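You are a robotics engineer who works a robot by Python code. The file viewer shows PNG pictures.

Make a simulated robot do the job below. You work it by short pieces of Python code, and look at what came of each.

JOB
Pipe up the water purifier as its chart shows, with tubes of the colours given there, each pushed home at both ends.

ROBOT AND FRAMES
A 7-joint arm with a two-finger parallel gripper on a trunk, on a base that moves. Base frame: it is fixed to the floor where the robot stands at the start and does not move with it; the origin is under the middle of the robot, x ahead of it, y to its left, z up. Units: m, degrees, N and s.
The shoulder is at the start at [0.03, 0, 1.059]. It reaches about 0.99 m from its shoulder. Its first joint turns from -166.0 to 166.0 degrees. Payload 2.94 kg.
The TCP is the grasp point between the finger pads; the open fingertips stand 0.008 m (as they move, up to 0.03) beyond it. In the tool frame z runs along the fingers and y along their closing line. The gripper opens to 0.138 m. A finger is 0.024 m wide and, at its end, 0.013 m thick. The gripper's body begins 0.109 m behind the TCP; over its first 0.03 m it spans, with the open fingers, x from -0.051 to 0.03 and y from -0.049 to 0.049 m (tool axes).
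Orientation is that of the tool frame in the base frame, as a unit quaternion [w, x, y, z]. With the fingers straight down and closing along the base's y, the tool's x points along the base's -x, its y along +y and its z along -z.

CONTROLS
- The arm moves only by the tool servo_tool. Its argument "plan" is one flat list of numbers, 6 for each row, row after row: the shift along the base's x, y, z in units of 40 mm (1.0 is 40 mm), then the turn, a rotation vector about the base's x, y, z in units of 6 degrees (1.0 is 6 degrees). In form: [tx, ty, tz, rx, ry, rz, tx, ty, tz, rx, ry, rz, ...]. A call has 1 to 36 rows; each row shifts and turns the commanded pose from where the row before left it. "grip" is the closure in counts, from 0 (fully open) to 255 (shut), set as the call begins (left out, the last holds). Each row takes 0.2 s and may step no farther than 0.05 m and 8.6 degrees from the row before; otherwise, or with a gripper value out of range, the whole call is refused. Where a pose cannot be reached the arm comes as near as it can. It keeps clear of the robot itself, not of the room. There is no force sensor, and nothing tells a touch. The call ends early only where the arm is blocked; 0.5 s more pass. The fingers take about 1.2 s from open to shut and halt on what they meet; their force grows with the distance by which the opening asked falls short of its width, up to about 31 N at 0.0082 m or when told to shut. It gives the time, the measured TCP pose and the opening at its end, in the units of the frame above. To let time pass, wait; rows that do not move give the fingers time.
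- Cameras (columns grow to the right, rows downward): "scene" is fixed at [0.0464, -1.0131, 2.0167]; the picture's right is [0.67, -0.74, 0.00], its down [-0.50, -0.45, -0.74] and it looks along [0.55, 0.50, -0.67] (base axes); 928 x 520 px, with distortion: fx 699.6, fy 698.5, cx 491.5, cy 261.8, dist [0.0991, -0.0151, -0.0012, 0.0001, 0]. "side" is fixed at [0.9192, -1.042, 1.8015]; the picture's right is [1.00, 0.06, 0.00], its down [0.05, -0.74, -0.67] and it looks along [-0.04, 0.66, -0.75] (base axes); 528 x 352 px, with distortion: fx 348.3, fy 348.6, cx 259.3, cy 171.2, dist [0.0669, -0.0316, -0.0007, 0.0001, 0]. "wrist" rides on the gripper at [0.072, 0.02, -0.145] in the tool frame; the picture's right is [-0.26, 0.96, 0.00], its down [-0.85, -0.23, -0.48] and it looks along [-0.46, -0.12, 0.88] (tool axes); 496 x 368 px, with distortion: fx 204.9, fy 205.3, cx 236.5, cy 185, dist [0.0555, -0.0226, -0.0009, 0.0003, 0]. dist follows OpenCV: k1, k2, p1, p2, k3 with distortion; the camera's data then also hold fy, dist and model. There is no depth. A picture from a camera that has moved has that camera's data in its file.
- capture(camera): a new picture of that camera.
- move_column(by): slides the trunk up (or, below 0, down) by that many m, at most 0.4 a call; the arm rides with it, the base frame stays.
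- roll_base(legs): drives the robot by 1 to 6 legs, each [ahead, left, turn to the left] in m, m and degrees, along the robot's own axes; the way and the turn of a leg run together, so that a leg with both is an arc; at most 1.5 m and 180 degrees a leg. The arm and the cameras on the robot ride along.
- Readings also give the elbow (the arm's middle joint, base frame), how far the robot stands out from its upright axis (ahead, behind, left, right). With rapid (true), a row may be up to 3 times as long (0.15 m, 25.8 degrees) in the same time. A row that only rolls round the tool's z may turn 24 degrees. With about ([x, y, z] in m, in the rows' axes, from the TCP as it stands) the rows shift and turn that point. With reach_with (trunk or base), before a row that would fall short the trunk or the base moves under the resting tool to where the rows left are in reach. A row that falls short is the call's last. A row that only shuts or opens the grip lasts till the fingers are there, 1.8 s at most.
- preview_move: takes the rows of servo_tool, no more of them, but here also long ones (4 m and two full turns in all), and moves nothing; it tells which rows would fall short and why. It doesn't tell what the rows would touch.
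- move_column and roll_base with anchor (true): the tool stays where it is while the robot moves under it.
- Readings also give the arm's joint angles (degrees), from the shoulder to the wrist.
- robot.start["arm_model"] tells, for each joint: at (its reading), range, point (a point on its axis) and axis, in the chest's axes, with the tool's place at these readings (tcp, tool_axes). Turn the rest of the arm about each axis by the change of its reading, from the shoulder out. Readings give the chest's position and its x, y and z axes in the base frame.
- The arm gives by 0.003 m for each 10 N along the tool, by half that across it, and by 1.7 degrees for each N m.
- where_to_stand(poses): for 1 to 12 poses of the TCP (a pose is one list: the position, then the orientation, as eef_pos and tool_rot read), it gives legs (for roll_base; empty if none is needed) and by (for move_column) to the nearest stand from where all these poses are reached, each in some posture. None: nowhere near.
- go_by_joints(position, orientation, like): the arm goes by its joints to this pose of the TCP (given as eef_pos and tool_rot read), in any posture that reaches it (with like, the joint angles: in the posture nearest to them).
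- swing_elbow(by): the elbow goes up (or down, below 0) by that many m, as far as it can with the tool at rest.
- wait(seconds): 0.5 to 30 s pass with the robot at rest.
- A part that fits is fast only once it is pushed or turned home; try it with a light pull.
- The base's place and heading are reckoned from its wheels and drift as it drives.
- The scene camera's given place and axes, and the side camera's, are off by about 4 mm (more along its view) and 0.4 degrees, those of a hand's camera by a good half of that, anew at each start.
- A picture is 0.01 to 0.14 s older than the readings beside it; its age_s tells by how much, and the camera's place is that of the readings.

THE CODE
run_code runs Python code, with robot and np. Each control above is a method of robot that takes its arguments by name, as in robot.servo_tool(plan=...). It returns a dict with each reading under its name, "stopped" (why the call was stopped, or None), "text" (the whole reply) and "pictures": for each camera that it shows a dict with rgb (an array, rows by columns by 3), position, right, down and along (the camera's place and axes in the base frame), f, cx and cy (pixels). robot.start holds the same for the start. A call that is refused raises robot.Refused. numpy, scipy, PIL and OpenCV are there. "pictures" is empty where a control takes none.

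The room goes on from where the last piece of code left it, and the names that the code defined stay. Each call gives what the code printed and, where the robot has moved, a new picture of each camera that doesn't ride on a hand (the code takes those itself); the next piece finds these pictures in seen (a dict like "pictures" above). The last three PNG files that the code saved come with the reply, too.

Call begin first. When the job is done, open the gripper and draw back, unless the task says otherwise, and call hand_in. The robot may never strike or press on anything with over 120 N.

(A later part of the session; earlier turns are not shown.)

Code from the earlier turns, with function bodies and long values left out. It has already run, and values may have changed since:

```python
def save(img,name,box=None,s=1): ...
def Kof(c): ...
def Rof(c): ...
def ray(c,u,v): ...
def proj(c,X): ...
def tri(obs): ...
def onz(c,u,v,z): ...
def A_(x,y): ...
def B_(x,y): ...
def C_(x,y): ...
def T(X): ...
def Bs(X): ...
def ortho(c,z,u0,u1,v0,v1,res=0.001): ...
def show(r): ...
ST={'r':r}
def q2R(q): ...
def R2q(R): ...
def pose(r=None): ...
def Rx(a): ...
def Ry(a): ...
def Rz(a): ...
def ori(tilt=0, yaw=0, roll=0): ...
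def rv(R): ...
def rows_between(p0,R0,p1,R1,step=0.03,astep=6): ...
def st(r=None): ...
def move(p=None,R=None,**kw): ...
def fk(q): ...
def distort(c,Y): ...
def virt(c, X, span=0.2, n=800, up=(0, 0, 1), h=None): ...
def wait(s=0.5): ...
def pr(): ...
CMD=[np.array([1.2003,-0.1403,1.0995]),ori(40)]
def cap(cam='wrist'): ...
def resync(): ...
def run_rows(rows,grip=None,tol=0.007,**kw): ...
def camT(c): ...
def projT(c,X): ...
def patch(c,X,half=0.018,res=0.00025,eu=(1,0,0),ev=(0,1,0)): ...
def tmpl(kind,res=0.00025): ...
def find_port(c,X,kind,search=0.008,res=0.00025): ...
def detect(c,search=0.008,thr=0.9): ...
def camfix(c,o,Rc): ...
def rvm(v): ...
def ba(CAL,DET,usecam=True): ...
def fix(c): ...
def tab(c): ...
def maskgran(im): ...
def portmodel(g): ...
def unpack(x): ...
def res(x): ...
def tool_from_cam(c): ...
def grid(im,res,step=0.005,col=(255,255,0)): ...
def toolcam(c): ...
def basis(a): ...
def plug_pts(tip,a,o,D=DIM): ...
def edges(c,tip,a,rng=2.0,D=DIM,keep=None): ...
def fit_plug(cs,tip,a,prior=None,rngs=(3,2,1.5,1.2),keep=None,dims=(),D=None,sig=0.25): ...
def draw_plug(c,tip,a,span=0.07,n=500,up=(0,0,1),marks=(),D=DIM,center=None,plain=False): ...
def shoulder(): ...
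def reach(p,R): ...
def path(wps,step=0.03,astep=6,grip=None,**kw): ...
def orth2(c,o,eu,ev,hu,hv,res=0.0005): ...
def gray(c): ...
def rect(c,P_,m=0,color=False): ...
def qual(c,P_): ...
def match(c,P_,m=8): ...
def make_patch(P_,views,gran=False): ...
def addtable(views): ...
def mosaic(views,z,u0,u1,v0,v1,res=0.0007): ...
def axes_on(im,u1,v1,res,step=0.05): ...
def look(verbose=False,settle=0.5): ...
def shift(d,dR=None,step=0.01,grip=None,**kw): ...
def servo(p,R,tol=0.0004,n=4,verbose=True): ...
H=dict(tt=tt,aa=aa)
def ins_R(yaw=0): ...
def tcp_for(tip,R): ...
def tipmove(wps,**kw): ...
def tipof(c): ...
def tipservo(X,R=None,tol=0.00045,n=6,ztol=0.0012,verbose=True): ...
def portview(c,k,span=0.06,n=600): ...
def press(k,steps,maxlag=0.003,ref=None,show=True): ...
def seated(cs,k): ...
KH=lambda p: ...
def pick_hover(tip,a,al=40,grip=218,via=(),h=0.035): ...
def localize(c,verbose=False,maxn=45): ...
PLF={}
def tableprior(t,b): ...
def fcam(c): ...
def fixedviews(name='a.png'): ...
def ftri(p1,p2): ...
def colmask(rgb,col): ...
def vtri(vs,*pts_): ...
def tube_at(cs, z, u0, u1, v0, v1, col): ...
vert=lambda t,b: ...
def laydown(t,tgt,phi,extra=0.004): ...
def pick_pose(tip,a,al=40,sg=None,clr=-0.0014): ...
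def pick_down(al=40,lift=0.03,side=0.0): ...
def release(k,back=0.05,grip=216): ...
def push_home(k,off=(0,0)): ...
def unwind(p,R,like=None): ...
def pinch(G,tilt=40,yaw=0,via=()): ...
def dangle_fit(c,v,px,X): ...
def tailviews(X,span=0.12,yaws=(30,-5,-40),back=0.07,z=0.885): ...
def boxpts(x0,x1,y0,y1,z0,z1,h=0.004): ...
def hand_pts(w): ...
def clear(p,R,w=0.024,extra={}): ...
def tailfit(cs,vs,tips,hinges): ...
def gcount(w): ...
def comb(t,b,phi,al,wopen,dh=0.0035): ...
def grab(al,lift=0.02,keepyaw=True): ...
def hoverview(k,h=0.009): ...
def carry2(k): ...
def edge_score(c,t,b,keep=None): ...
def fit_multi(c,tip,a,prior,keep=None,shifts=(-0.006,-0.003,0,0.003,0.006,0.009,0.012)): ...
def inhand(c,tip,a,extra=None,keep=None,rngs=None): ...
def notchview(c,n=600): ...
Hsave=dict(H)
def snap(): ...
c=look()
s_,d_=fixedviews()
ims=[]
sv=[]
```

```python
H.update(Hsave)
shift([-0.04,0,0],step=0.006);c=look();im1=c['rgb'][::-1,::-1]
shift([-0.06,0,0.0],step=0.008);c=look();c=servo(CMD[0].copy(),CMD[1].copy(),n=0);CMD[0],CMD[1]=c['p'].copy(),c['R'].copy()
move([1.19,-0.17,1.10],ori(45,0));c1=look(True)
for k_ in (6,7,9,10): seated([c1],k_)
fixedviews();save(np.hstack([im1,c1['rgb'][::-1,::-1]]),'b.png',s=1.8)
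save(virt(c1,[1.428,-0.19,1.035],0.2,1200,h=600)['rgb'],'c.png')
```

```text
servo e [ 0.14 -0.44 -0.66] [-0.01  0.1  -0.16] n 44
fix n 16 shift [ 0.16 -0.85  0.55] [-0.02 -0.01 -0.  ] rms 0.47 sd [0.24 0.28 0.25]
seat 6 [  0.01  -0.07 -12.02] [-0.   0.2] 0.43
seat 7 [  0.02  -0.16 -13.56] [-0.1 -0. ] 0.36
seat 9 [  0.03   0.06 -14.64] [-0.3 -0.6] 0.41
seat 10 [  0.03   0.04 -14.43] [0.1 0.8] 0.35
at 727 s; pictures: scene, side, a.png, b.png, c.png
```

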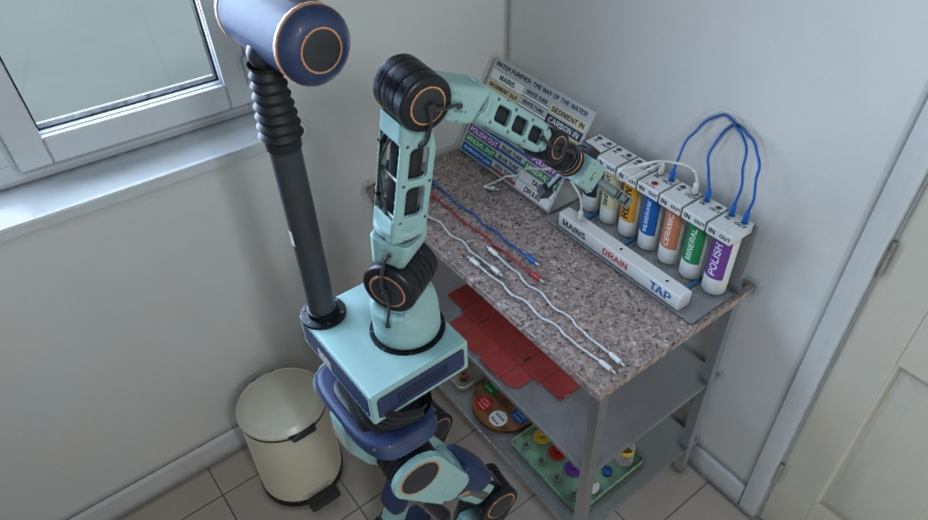

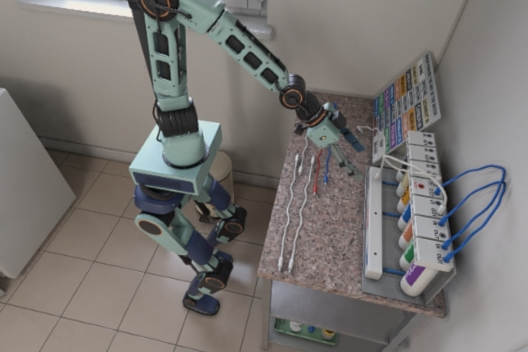

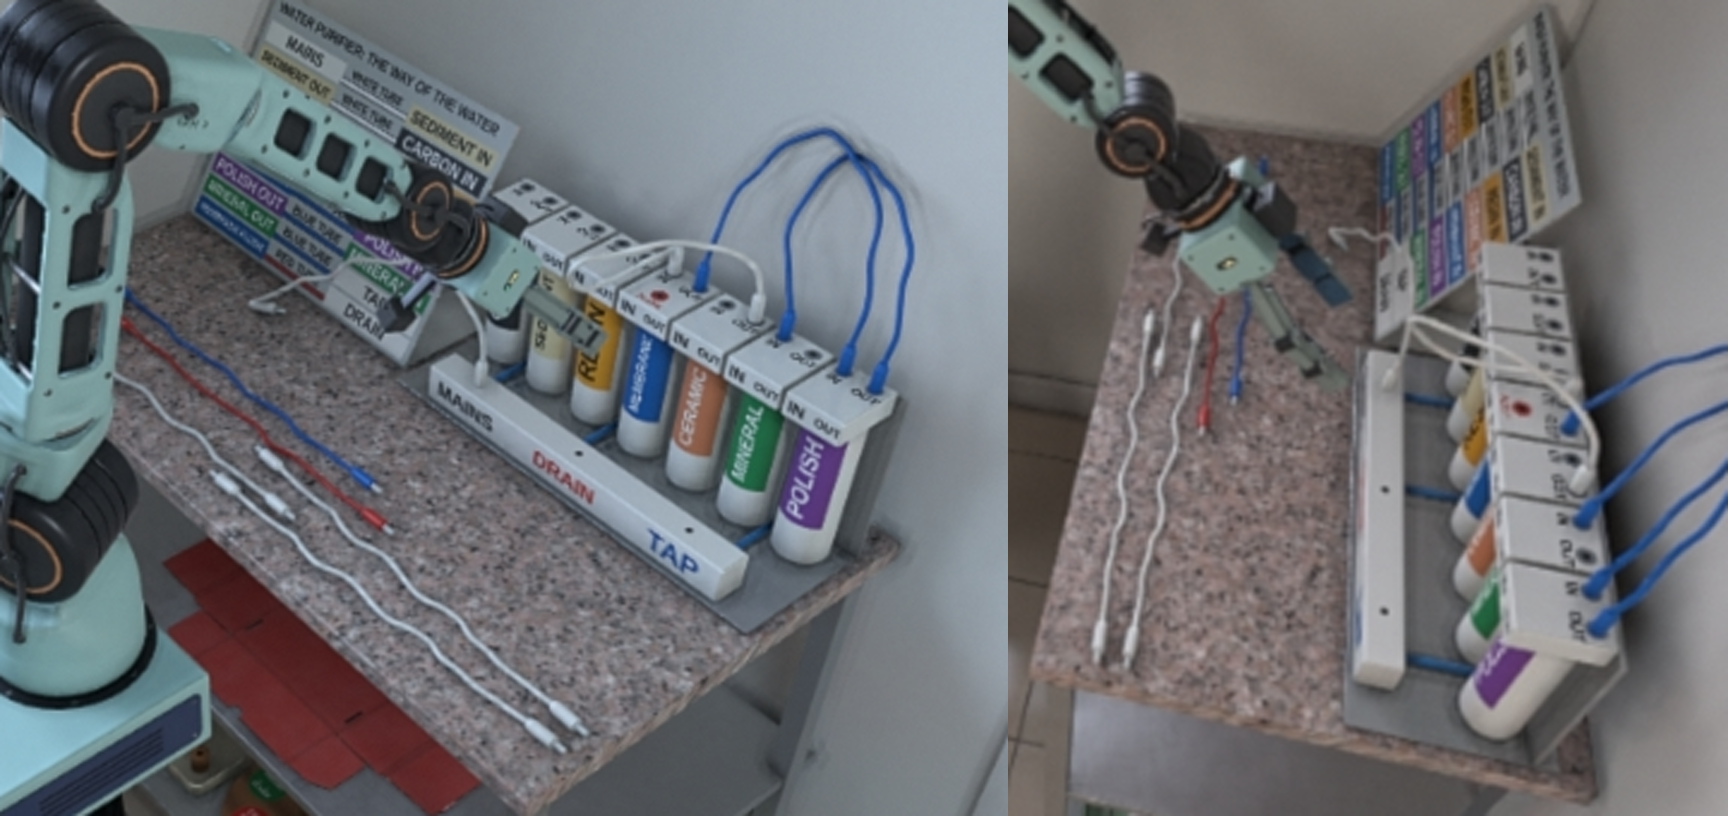

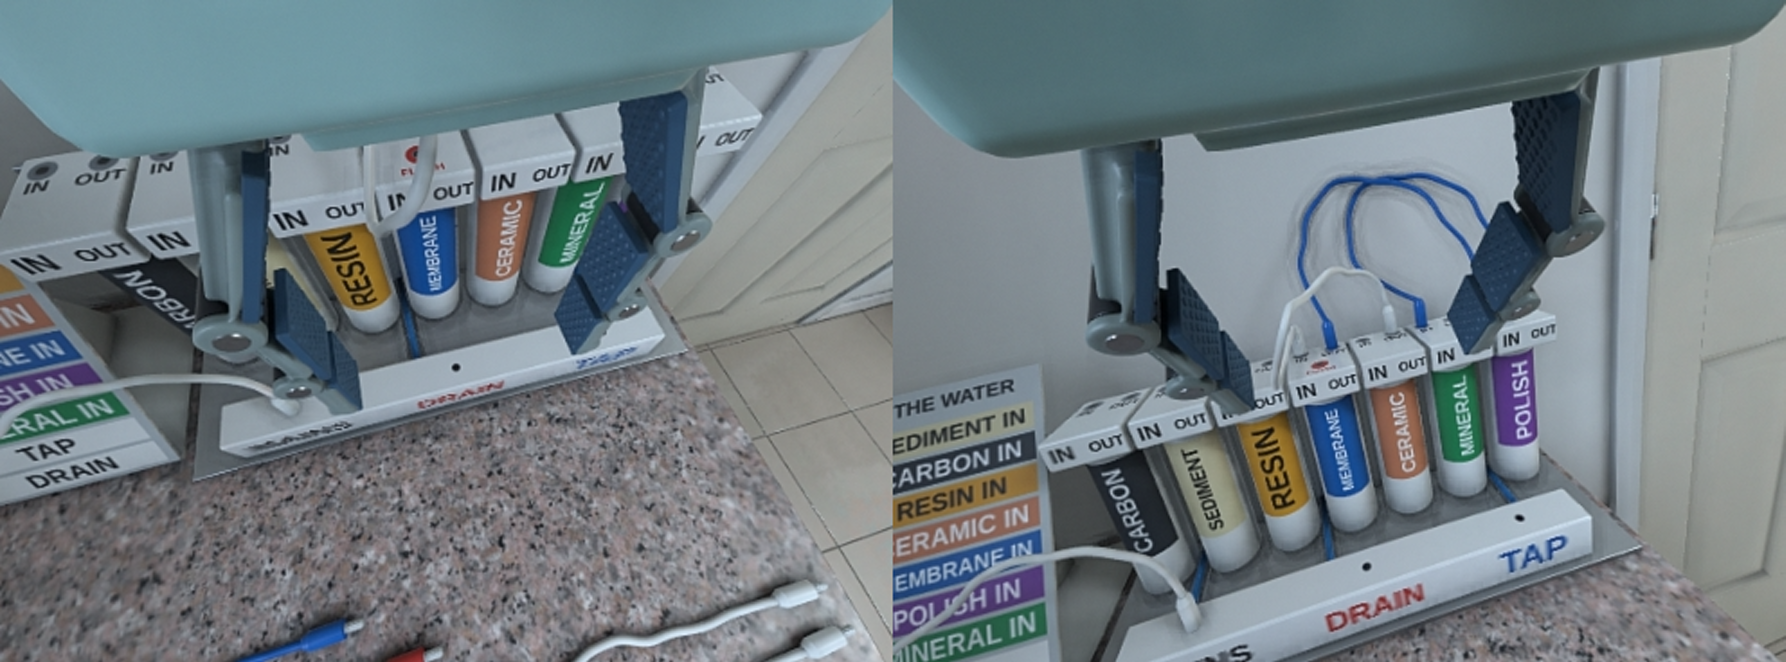

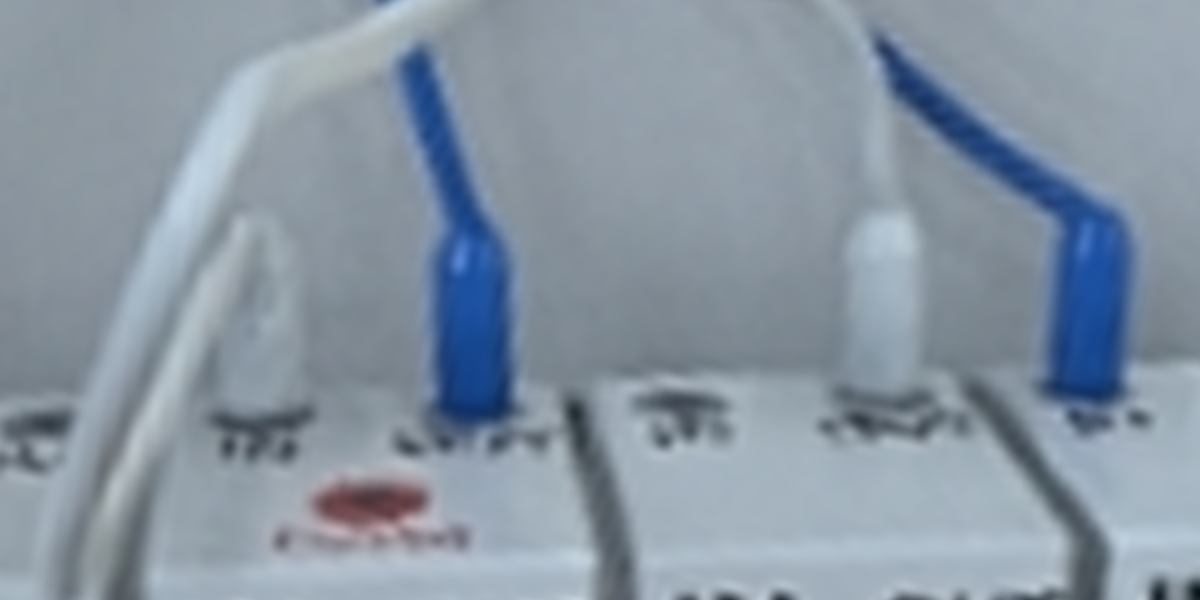

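```python
import inspect
st()
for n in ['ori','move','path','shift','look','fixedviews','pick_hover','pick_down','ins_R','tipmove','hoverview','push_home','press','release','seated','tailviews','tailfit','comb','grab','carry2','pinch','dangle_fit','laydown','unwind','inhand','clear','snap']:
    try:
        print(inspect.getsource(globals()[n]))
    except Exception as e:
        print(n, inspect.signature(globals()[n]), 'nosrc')
```

```text
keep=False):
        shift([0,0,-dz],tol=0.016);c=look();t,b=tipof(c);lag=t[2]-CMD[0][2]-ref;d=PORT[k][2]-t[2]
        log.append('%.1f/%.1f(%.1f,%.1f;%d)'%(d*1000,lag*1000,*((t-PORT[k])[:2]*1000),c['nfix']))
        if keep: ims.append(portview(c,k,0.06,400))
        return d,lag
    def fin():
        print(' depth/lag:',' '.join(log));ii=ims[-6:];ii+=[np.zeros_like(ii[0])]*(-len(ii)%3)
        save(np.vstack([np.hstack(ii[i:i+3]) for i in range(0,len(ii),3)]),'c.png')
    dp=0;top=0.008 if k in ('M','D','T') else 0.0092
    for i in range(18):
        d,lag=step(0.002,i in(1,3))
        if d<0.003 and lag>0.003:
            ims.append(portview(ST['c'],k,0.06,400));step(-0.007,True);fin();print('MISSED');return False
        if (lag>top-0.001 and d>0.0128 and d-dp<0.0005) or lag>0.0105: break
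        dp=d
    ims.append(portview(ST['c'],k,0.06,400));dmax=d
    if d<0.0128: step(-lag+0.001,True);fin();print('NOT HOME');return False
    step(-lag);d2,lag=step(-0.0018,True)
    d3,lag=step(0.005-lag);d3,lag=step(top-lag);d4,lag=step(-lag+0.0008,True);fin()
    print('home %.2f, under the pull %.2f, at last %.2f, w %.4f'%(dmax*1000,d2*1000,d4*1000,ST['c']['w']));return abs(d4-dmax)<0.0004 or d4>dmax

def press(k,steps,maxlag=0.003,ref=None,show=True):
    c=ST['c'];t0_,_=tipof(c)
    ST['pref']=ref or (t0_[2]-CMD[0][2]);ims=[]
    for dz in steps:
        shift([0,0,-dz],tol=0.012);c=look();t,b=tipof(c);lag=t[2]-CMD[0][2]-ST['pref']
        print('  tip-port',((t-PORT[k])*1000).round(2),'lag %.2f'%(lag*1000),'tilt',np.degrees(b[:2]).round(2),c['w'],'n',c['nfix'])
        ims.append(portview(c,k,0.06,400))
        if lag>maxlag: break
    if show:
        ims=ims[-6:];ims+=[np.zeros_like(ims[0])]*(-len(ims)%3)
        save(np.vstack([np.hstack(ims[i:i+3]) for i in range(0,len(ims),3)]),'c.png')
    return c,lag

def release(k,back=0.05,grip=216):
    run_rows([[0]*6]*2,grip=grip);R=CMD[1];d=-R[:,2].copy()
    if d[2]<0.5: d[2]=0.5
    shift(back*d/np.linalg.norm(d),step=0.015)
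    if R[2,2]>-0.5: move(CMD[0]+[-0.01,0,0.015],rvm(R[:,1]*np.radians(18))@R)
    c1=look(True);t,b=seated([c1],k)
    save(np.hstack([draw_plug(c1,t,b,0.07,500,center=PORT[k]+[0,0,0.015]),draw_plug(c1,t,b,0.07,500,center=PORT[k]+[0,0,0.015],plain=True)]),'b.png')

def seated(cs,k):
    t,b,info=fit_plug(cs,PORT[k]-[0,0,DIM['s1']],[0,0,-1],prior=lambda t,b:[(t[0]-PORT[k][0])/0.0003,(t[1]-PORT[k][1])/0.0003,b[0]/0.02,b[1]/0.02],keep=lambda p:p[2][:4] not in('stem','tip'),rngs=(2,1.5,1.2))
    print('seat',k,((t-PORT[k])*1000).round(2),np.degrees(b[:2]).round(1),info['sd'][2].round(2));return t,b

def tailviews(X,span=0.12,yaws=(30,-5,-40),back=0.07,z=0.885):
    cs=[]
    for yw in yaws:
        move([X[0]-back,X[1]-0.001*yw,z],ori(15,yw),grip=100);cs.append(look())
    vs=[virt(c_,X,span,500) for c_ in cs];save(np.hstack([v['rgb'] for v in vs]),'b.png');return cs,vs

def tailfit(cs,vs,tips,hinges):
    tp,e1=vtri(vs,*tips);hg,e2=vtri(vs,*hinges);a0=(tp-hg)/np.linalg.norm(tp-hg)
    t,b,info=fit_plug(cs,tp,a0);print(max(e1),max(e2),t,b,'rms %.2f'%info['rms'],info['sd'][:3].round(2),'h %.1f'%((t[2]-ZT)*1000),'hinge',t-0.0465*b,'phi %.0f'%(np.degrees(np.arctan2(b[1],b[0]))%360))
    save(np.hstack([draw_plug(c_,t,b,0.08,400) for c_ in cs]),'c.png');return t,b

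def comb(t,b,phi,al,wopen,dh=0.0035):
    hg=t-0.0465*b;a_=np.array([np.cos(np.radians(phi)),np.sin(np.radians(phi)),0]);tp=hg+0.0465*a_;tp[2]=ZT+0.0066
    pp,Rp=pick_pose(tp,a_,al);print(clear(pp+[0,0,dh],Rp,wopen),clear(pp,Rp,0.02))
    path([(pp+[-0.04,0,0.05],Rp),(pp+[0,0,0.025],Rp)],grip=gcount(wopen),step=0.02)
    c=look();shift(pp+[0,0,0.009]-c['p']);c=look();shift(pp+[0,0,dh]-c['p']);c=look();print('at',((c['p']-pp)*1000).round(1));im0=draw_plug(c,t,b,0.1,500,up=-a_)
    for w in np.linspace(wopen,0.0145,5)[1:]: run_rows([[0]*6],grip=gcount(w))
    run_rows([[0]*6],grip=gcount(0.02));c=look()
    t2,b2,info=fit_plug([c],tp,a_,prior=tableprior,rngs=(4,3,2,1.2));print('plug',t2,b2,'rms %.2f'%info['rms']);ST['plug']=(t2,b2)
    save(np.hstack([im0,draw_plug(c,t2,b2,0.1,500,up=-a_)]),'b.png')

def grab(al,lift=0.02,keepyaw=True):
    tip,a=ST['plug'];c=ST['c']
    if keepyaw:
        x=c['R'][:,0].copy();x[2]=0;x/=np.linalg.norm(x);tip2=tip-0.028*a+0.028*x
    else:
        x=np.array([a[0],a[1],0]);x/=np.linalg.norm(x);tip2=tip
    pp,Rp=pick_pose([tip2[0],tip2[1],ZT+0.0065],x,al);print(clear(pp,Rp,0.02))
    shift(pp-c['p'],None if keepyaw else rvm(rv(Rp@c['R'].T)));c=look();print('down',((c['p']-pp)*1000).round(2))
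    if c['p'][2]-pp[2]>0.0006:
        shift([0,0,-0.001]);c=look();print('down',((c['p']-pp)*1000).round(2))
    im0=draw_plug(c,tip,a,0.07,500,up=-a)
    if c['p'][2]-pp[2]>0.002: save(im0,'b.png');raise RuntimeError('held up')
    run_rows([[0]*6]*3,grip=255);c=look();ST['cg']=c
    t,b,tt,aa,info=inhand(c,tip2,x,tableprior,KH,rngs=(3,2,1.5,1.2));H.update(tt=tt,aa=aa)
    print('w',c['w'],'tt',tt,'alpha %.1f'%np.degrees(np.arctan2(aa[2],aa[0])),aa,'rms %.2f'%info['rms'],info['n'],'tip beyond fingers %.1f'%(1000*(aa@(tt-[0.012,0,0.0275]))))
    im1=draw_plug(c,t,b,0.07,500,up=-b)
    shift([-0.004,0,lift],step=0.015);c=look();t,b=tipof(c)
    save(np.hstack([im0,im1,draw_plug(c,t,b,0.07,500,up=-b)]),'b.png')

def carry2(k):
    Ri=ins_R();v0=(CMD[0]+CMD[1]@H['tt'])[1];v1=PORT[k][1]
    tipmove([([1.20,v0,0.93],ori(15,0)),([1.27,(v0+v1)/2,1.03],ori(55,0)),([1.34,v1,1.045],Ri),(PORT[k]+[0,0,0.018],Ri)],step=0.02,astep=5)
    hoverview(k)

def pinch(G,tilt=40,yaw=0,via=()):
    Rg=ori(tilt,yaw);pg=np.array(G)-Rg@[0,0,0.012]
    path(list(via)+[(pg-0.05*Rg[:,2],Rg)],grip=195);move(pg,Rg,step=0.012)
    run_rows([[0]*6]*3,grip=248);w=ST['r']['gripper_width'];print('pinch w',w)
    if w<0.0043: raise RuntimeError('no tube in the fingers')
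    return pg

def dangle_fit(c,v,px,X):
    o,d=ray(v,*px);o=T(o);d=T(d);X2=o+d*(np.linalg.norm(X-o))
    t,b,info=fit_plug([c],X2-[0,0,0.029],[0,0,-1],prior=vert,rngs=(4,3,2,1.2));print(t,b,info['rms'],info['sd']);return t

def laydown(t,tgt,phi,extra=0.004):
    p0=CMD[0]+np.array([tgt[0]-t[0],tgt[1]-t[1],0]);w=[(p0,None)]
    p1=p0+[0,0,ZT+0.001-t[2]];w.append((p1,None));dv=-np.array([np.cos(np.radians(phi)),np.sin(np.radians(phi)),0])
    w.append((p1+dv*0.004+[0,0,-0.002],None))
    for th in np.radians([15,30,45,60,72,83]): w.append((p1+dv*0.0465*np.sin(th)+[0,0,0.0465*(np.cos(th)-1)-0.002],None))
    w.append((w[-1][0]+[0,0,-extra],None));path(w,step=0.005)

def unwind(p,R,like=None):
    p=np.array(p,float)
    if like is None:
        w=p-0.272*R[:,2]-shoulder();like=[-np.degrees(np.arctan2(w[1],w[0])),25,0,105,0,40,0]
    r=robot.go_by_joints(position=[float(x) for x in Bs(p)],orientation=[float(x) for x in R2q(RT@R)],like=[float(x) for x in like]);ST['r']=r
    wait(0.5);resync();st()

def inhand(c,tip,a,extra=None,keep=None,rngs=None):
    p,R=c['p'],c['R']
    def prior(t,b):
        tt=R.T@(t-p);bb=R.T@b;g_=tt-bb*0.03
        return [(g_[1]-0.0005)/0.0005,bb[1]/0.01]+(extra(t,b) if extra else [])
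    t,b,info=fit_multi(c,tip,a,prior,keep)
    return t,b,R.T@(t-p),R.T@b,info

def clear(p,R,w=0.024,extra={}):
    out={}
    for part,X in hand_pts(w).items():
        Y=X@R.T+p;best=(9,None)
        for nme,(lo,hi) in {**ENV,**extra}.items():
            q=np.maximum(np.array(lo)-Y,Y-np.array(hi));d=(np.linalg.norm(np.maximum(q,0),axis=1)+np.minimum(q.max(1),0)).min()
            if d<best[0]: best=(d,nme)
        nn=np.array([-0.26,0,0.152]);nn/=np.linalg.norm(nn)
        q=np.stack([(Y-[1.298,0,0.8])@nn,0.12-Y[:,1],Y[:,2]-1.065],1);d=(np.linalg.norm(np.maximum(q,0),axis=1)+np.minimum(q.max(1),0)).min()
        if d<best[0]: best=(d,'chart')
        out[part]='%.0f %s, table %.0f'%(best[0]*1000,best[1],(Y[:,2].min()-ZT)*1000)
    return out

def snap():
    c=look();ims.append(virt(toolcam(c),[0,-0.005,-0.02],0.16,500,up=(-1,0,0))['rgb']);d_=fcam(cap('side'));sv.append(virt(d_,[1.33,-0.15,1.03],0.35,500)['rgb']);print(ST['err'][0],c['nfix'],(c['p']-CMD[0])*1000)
at 727 s; pictures: none, as the robot has not moved
```

```python
print(PLF)
fixedviews('a.png')
```

```text
{'b2R': (array([ 1.2042, -0.2429,  0.8085]), array([-0.0193, -0.9997,  0.0125])), 'b1R': (array([ 1.1774, -0.3781,  0.8082]), array([ 0.0035, -1.    , -0.0037])), 'w3R': (array([ 1.1412, -0.1817,  0.8085]), array([-0.0306, -0.9995,  0.0038])), 'b0R': (array([ 1.1321, -0.032 ,  0.8087]), array([ 0.003, -1.   ,  0.   ])), 'rR': (array([ 1.0993, -0.0876,  0.8086]), array([ 0.0131, -0.9997,  0.0188])), 'w2R': (array([ 1.06  , -0.3974,  0.8079]), array([-0.035 , -0.9992, -0.017 ])), 'w0R': (array([ 1.0333, -0.0066,  0.8085]), array([-0.0066, -1.    , -0.0027])), 'w4R': (array([ 1.2368, -0.1532,  0.8087]), array([-0.0094, -0.9999,  0.0113])), 'w2L': (array([1.0739, 0.109 , 0.8086]), array([0.0241, 0.9997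, 0.0066])), 'w1L': (array([1.0099, 0.1073, 0.8086]), array([-0.0411,  0.9992, -0.0017])), 'b1L': (array([1.1738, 0.1288, 0.8089]), array([-0.003 ,  1.    ,  0.0092]))}
at 727 s; pictures: a.png
```

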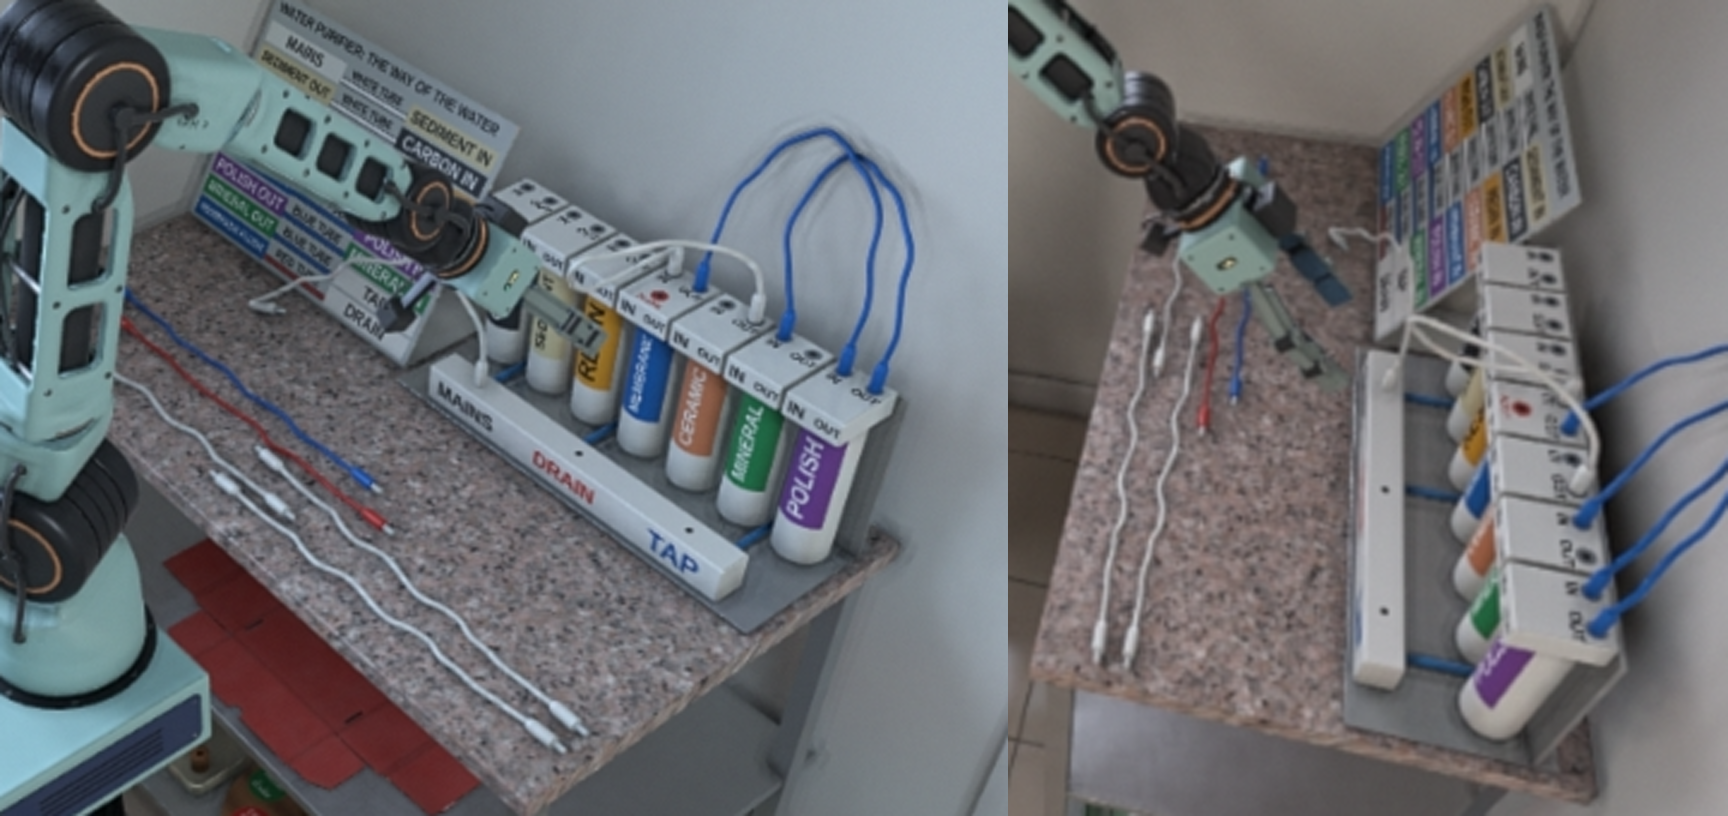

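```python
move([1.15,-0.17,1.13],ori(45,0))
cs=[]
for p_,R_ in [([1.16,-0.08,1.13],ori(50,-20)),([1.16,-0.26,1.13],ori(50,20))]:
    move(p_,R_);cs.append(look(True))
vs=[virt(c_,[1.36,-0.16,1.07],0.36,700) for c_ in cs]
save(np.hstack([v['rgb'] for v in vs]),'b.png')
fixedviews('a.png');st()
```

```text
fix n 8 shift [0.36 0.05 1.28] [-0.01 -0.02  0.01] rms 0.46 sd [0.43 0.27 0.36]
fix n 7 shift [0.29 1.44 0.54] [ 0.01 -0.01  0.01] rms 0.55 sd [0.52 0.33 0.38]
t 736.6 p [ 1.1593 -0.2607  1.1297] z [ 0.722  0.262 -0.641] y [-0.34   0.94   0.002] w 0.0994 q [-75.3, -51.9, -78.3, 126.3, -55.1, 26.2, 3.4] chest z 1.1381
at 737 s; pictures: scene, side, b.png, a.png
```

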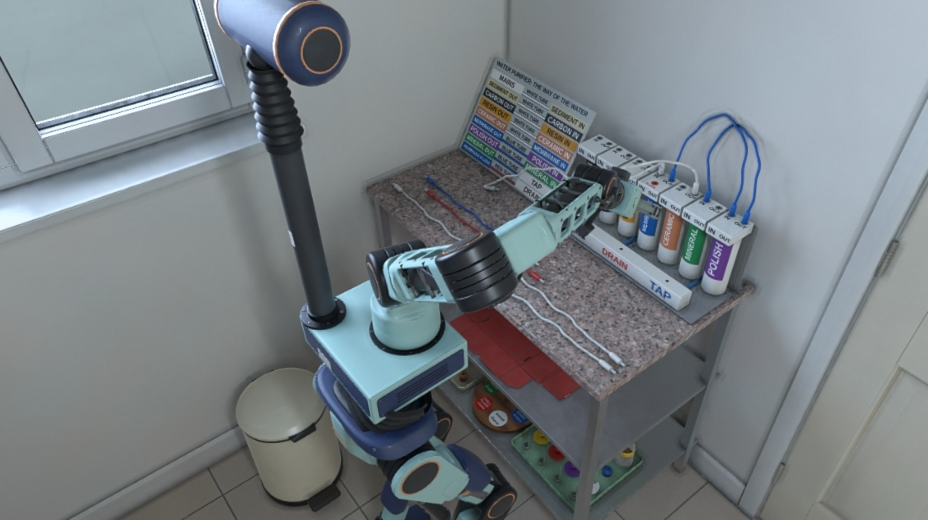

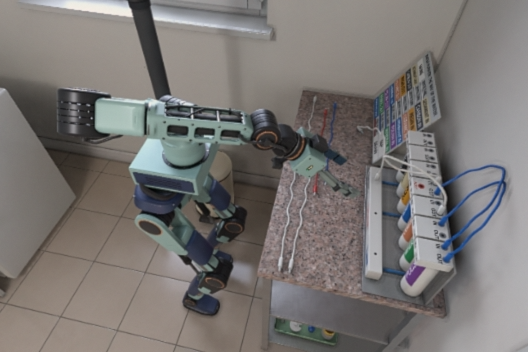

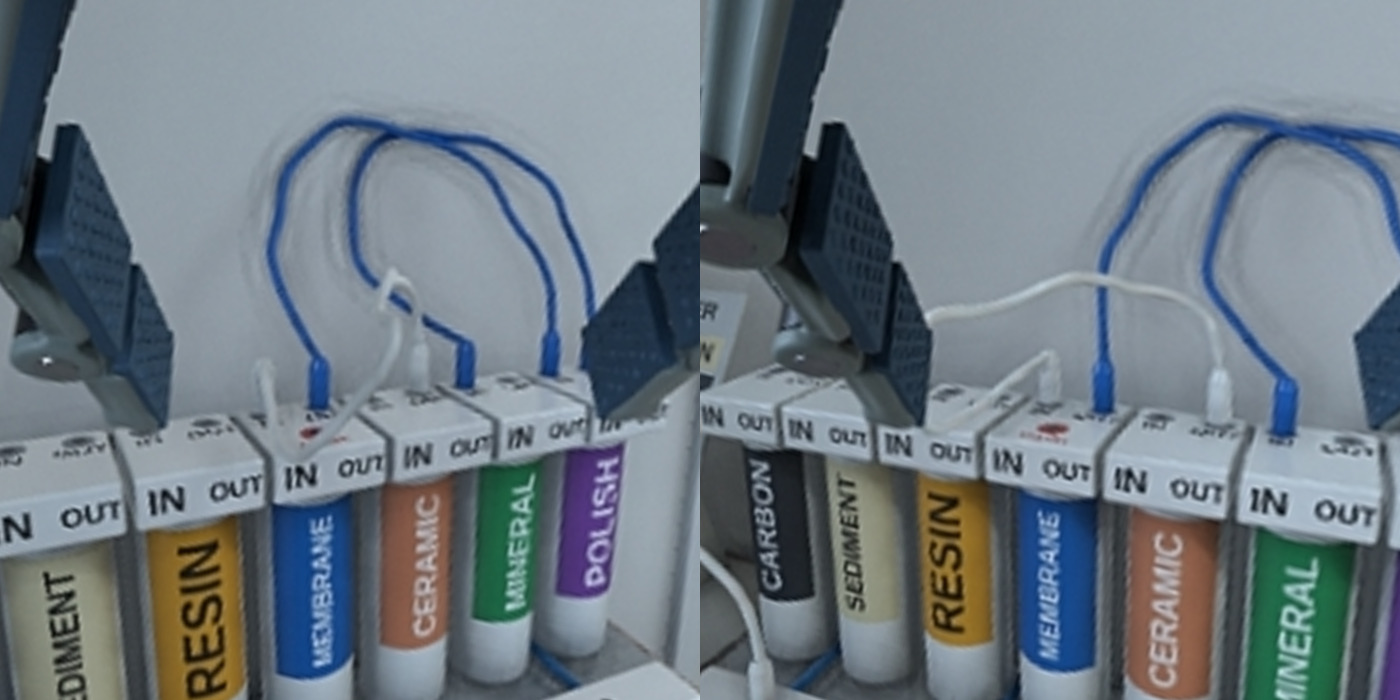

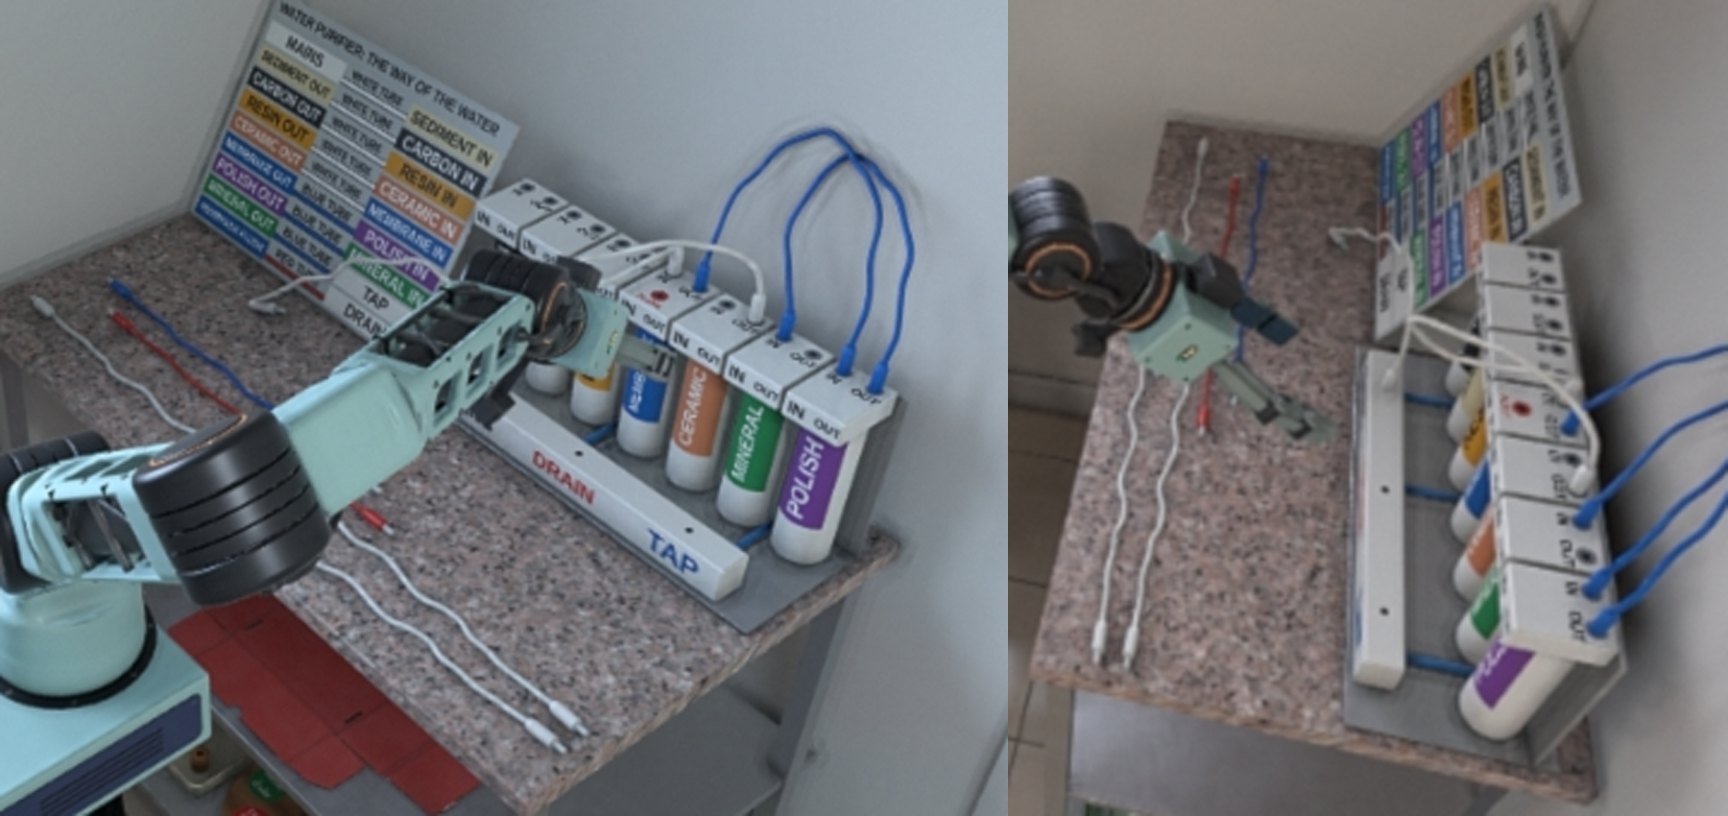

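```python
cs=[]
for p_,R_ in [([1.19,-0.21,1.10],ori(60,30)),([1.18,-0.14,1.10],ori(60,0)),([1.19,-0.07,1.10],ori(60,-30))]:
    move(p_,R_,grip=20);cs.append(look(True))
vs=[virt(c_,[1.30,-0.14,1.08],0.24,600) for c_ in cs]
save(np.hstack([v['rgb'] for v in vs]),'b.png')
fixedviews('a.png');st()
```

```text
fix n 12 shift [-0.79  0.06  0.59] [ 0.06  0.   -0.  ] rms 0.53 sd [0.24 0.27 0.25]
fix n 6 shift [0.69 0.48 2.32] [-0.01 -0.03  0.02] rms 0.87 sd [0.32 0.3  0.35]
fix n 10 shift [-0.23 -0.12  2.02] [-0.1  -0.01  0.01] rms 0.84 sd [0.25 0.26 0.26]
t 742.6 p [ 1.1898 -0.0718  1.1008] z [ 0.753 -0.432 -0.497] y [0.5   0.866 0.004] w 0.1275 q [-155.7, -28.7, -113.7, 125.2, 80.2, -74.1, -50.5] chest z 1.1373
at 743 s; pictures: scene, side, b.png, a.png
```

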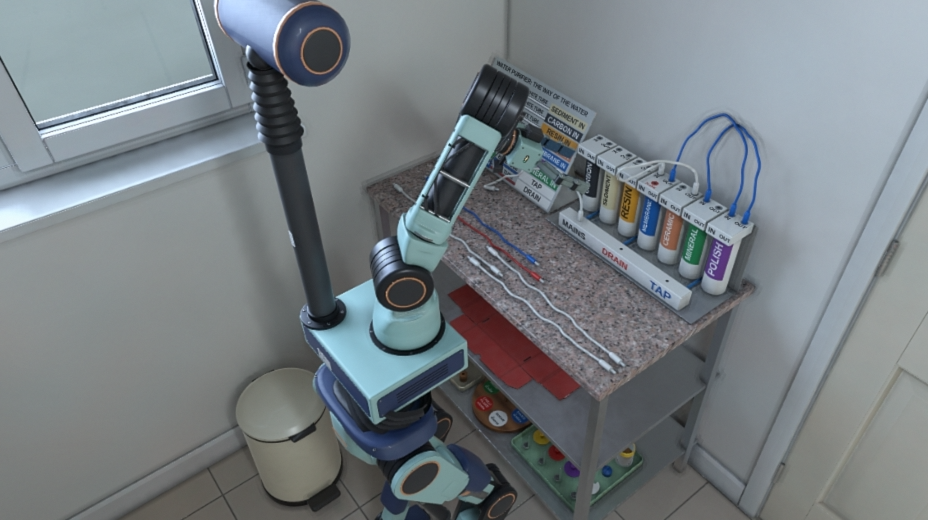

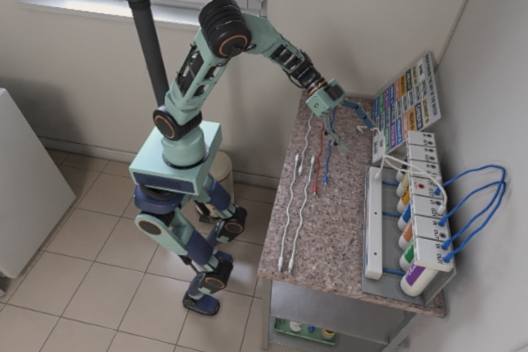

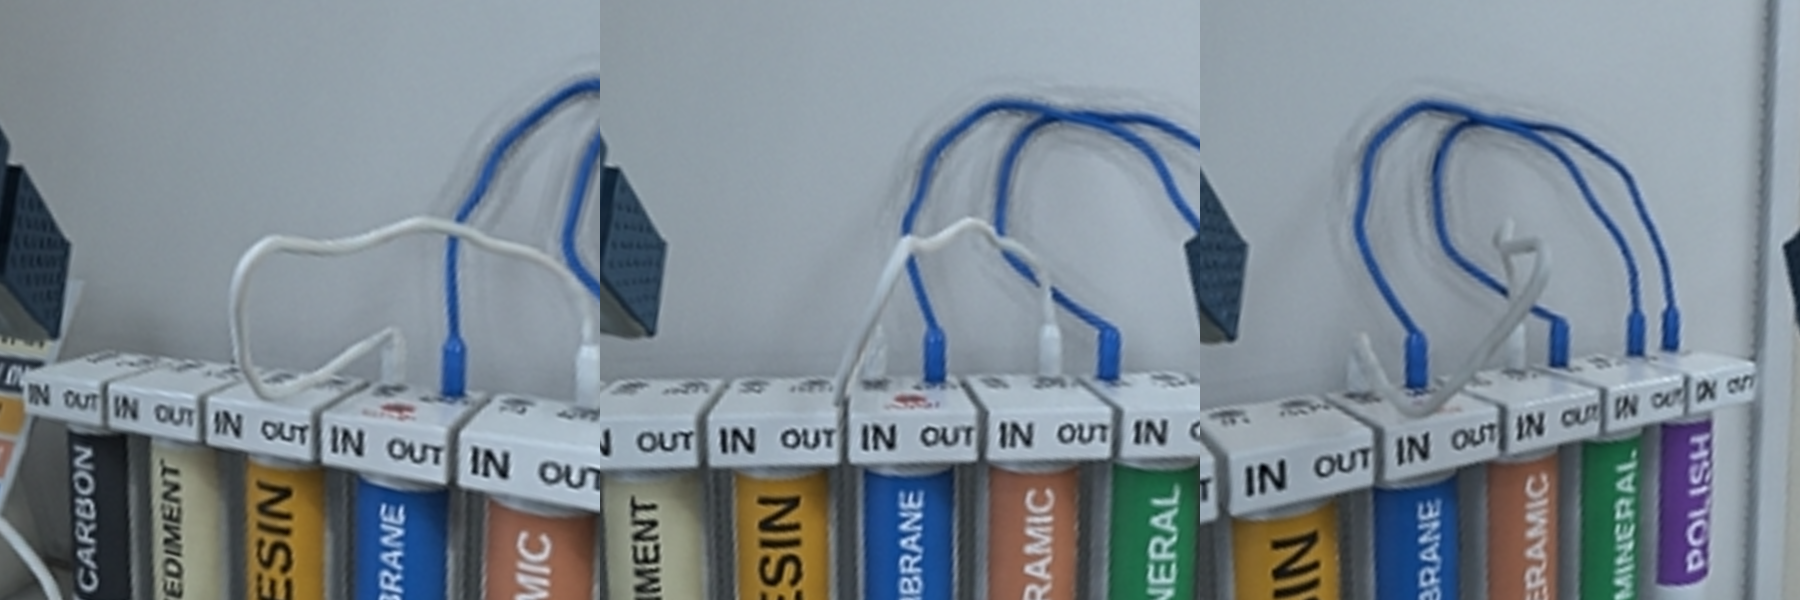

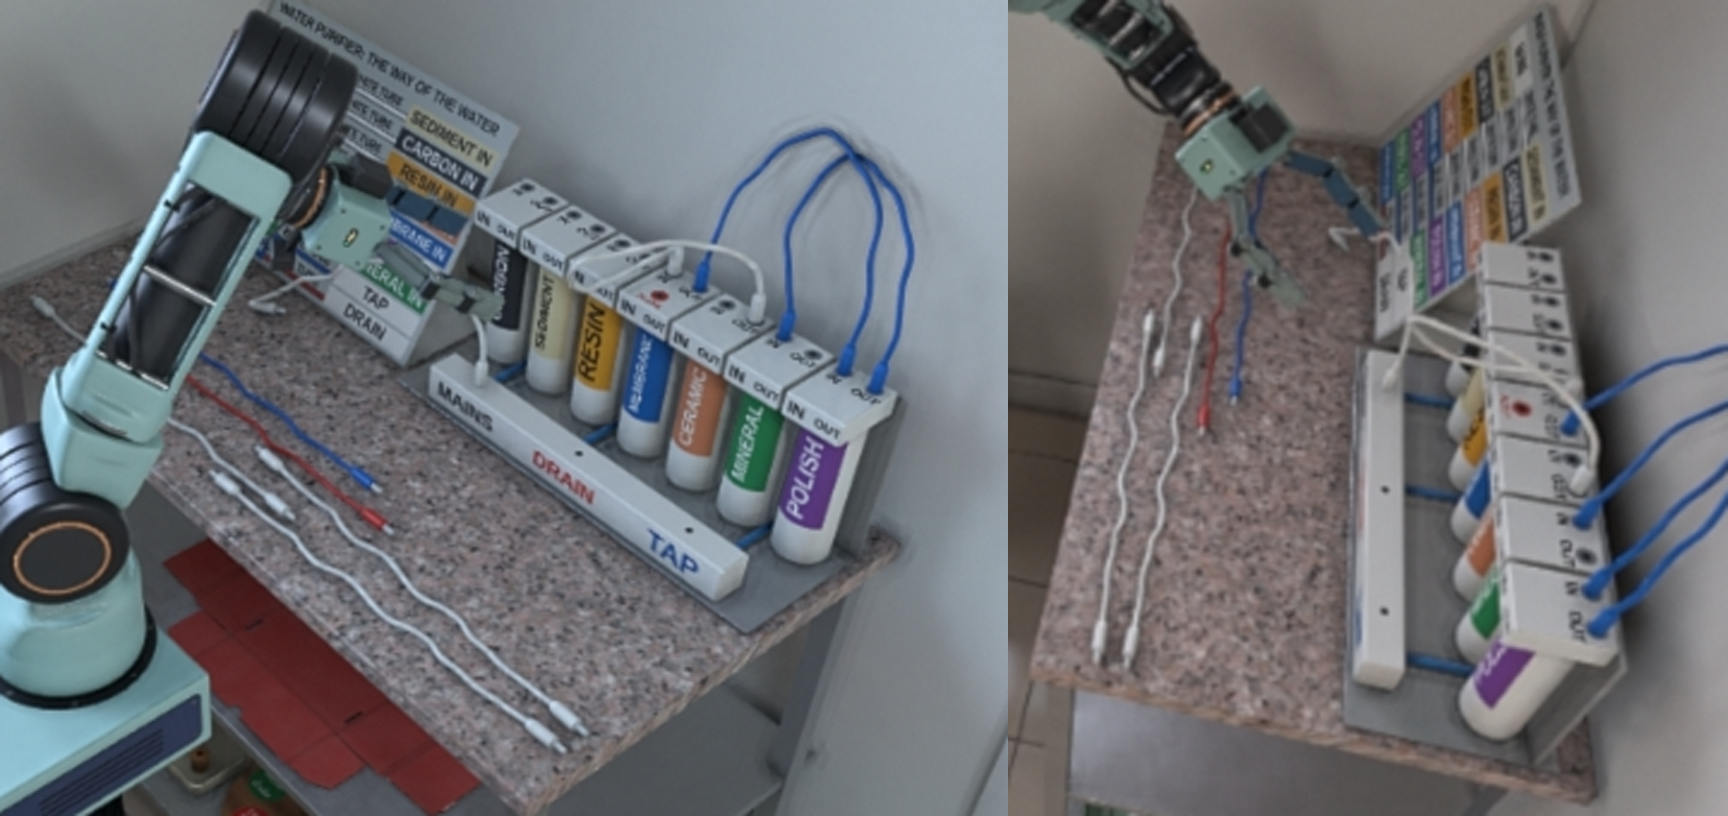

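```python
for nm,px in dict(top=[(270,240),(307,242),(340,243)],bot=[(275,395),(243,402),(212,410)],peak=[(420,222),(370,222),(308,228)],mid=[(235,305),(274,305),(313,305)]).items():
    X,e=vtri(vs,*px);print(nm,X.round(4),np.round(e,1))
move([1.16,-0.13,1.11],ori(35,0))
unwind([1.18,-0.14,1.10],ori(30,0))
```

```text
top [1.4446 0.1106 1.1006] [0.1 0.1 0.1]
bot [ 1.0674 -0.1055  1.1042] [0.1 0.  0.1]
peak [ 0.6006 -0.3307  1.1166] [0.1 0.1 0.1]
mid [1.4629 0.1403 1.0653] [0.1 0.1 0.1]
t 749.4 p [ 1.181  -0.1393  1.1003] z [ 0.5    0.001 -0.866] y [-0.004  1.    -0.001] w 0.1275 q [-25.9, 5.3, -25.3, 117.6, 2.7, 27.7, -0.5] chest z 1.1376
at 749 s; pictures: scene, side
```

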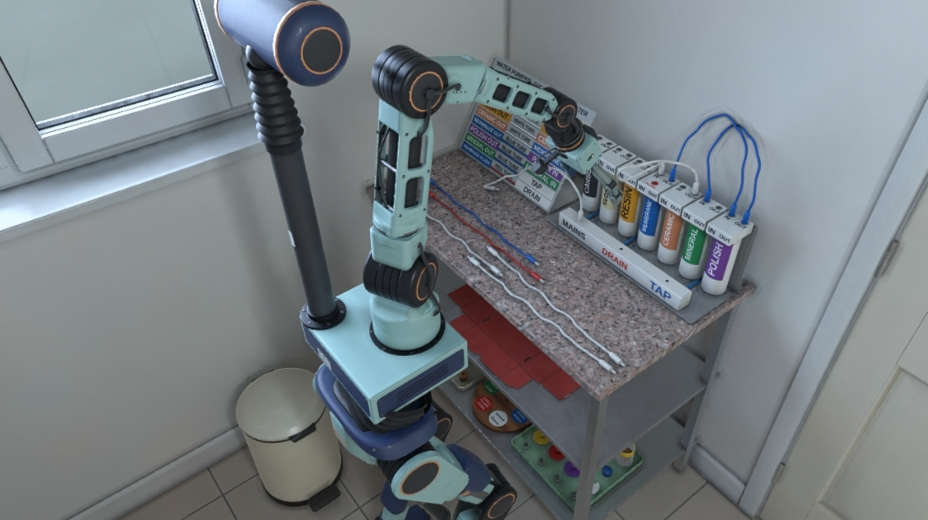

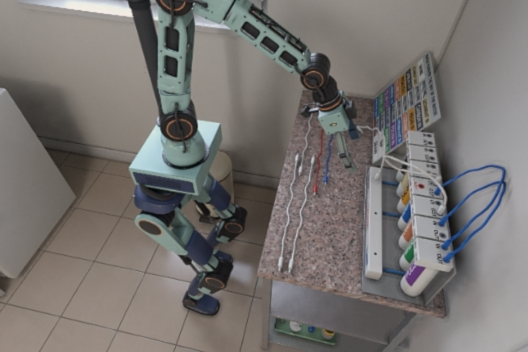

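```python
for nm,px in dict(top=[(270,240),(907,242),(1540,243)],bot=[(275,395),(843,402),(1412,410)],peak=[(420,222),(970,222),(1508,228)],mid=[(235,305),(874,305),(1513,305)]).items():
    X,e=vtri(vs,*px);print(nm,X.round(4),np.round(e,1))
```

```text
top [ 1.2748 -0.1407  1.1041] [0. 0. 0.]
bot [ 1.3264 -0.1147  1.0323] [0. 0. 0.]
peak [ 1.3442 -0.175   1.1098] [0. 0. 0.]
mid [ 1.2724 -0.1277  1.0811] [0. 0. 0.]
at 749 s; pictures: none, as the robot has not moved
```

```python
G=np.array([1.2724,-0.1285,1.083]);Rg=ori(60,0,25)
pg=G-Rg@[0,0,0.018]
path([(pg-0.05*Rg[:,2],Rg)],grip=gcount(0.035));c=look(True)
move(pg,Rg,step=0.012);c=look(True)
v=virt(c,G,0.14,700);save(v['rgb'],'b.png');fixedviews();st()
```

```text
fix n 13 shift [-0.22  1.02  2.14] [-0.01 -0.    0.04] rms 0.73 sd [0.23 0.34 0.23]
fix n 15 shift [ 1.42 -0.22  1.26] [-0.   -0.02  0.01] rms 0.60 sd [0.21 0.21 0.21]
t 753.6 p [ 1.2565 -0.1302  1.0917] z [ 0.864 -0.002 -0.504] y [0.218 0.903 0.37 ] w 0.0353 q [-5.3, 12.5, -1.8, 129.4, 8.9, -21.9, 19.6] chest z 1.1381
at 754 s; pictures: scene, side, b.png, a.png
```

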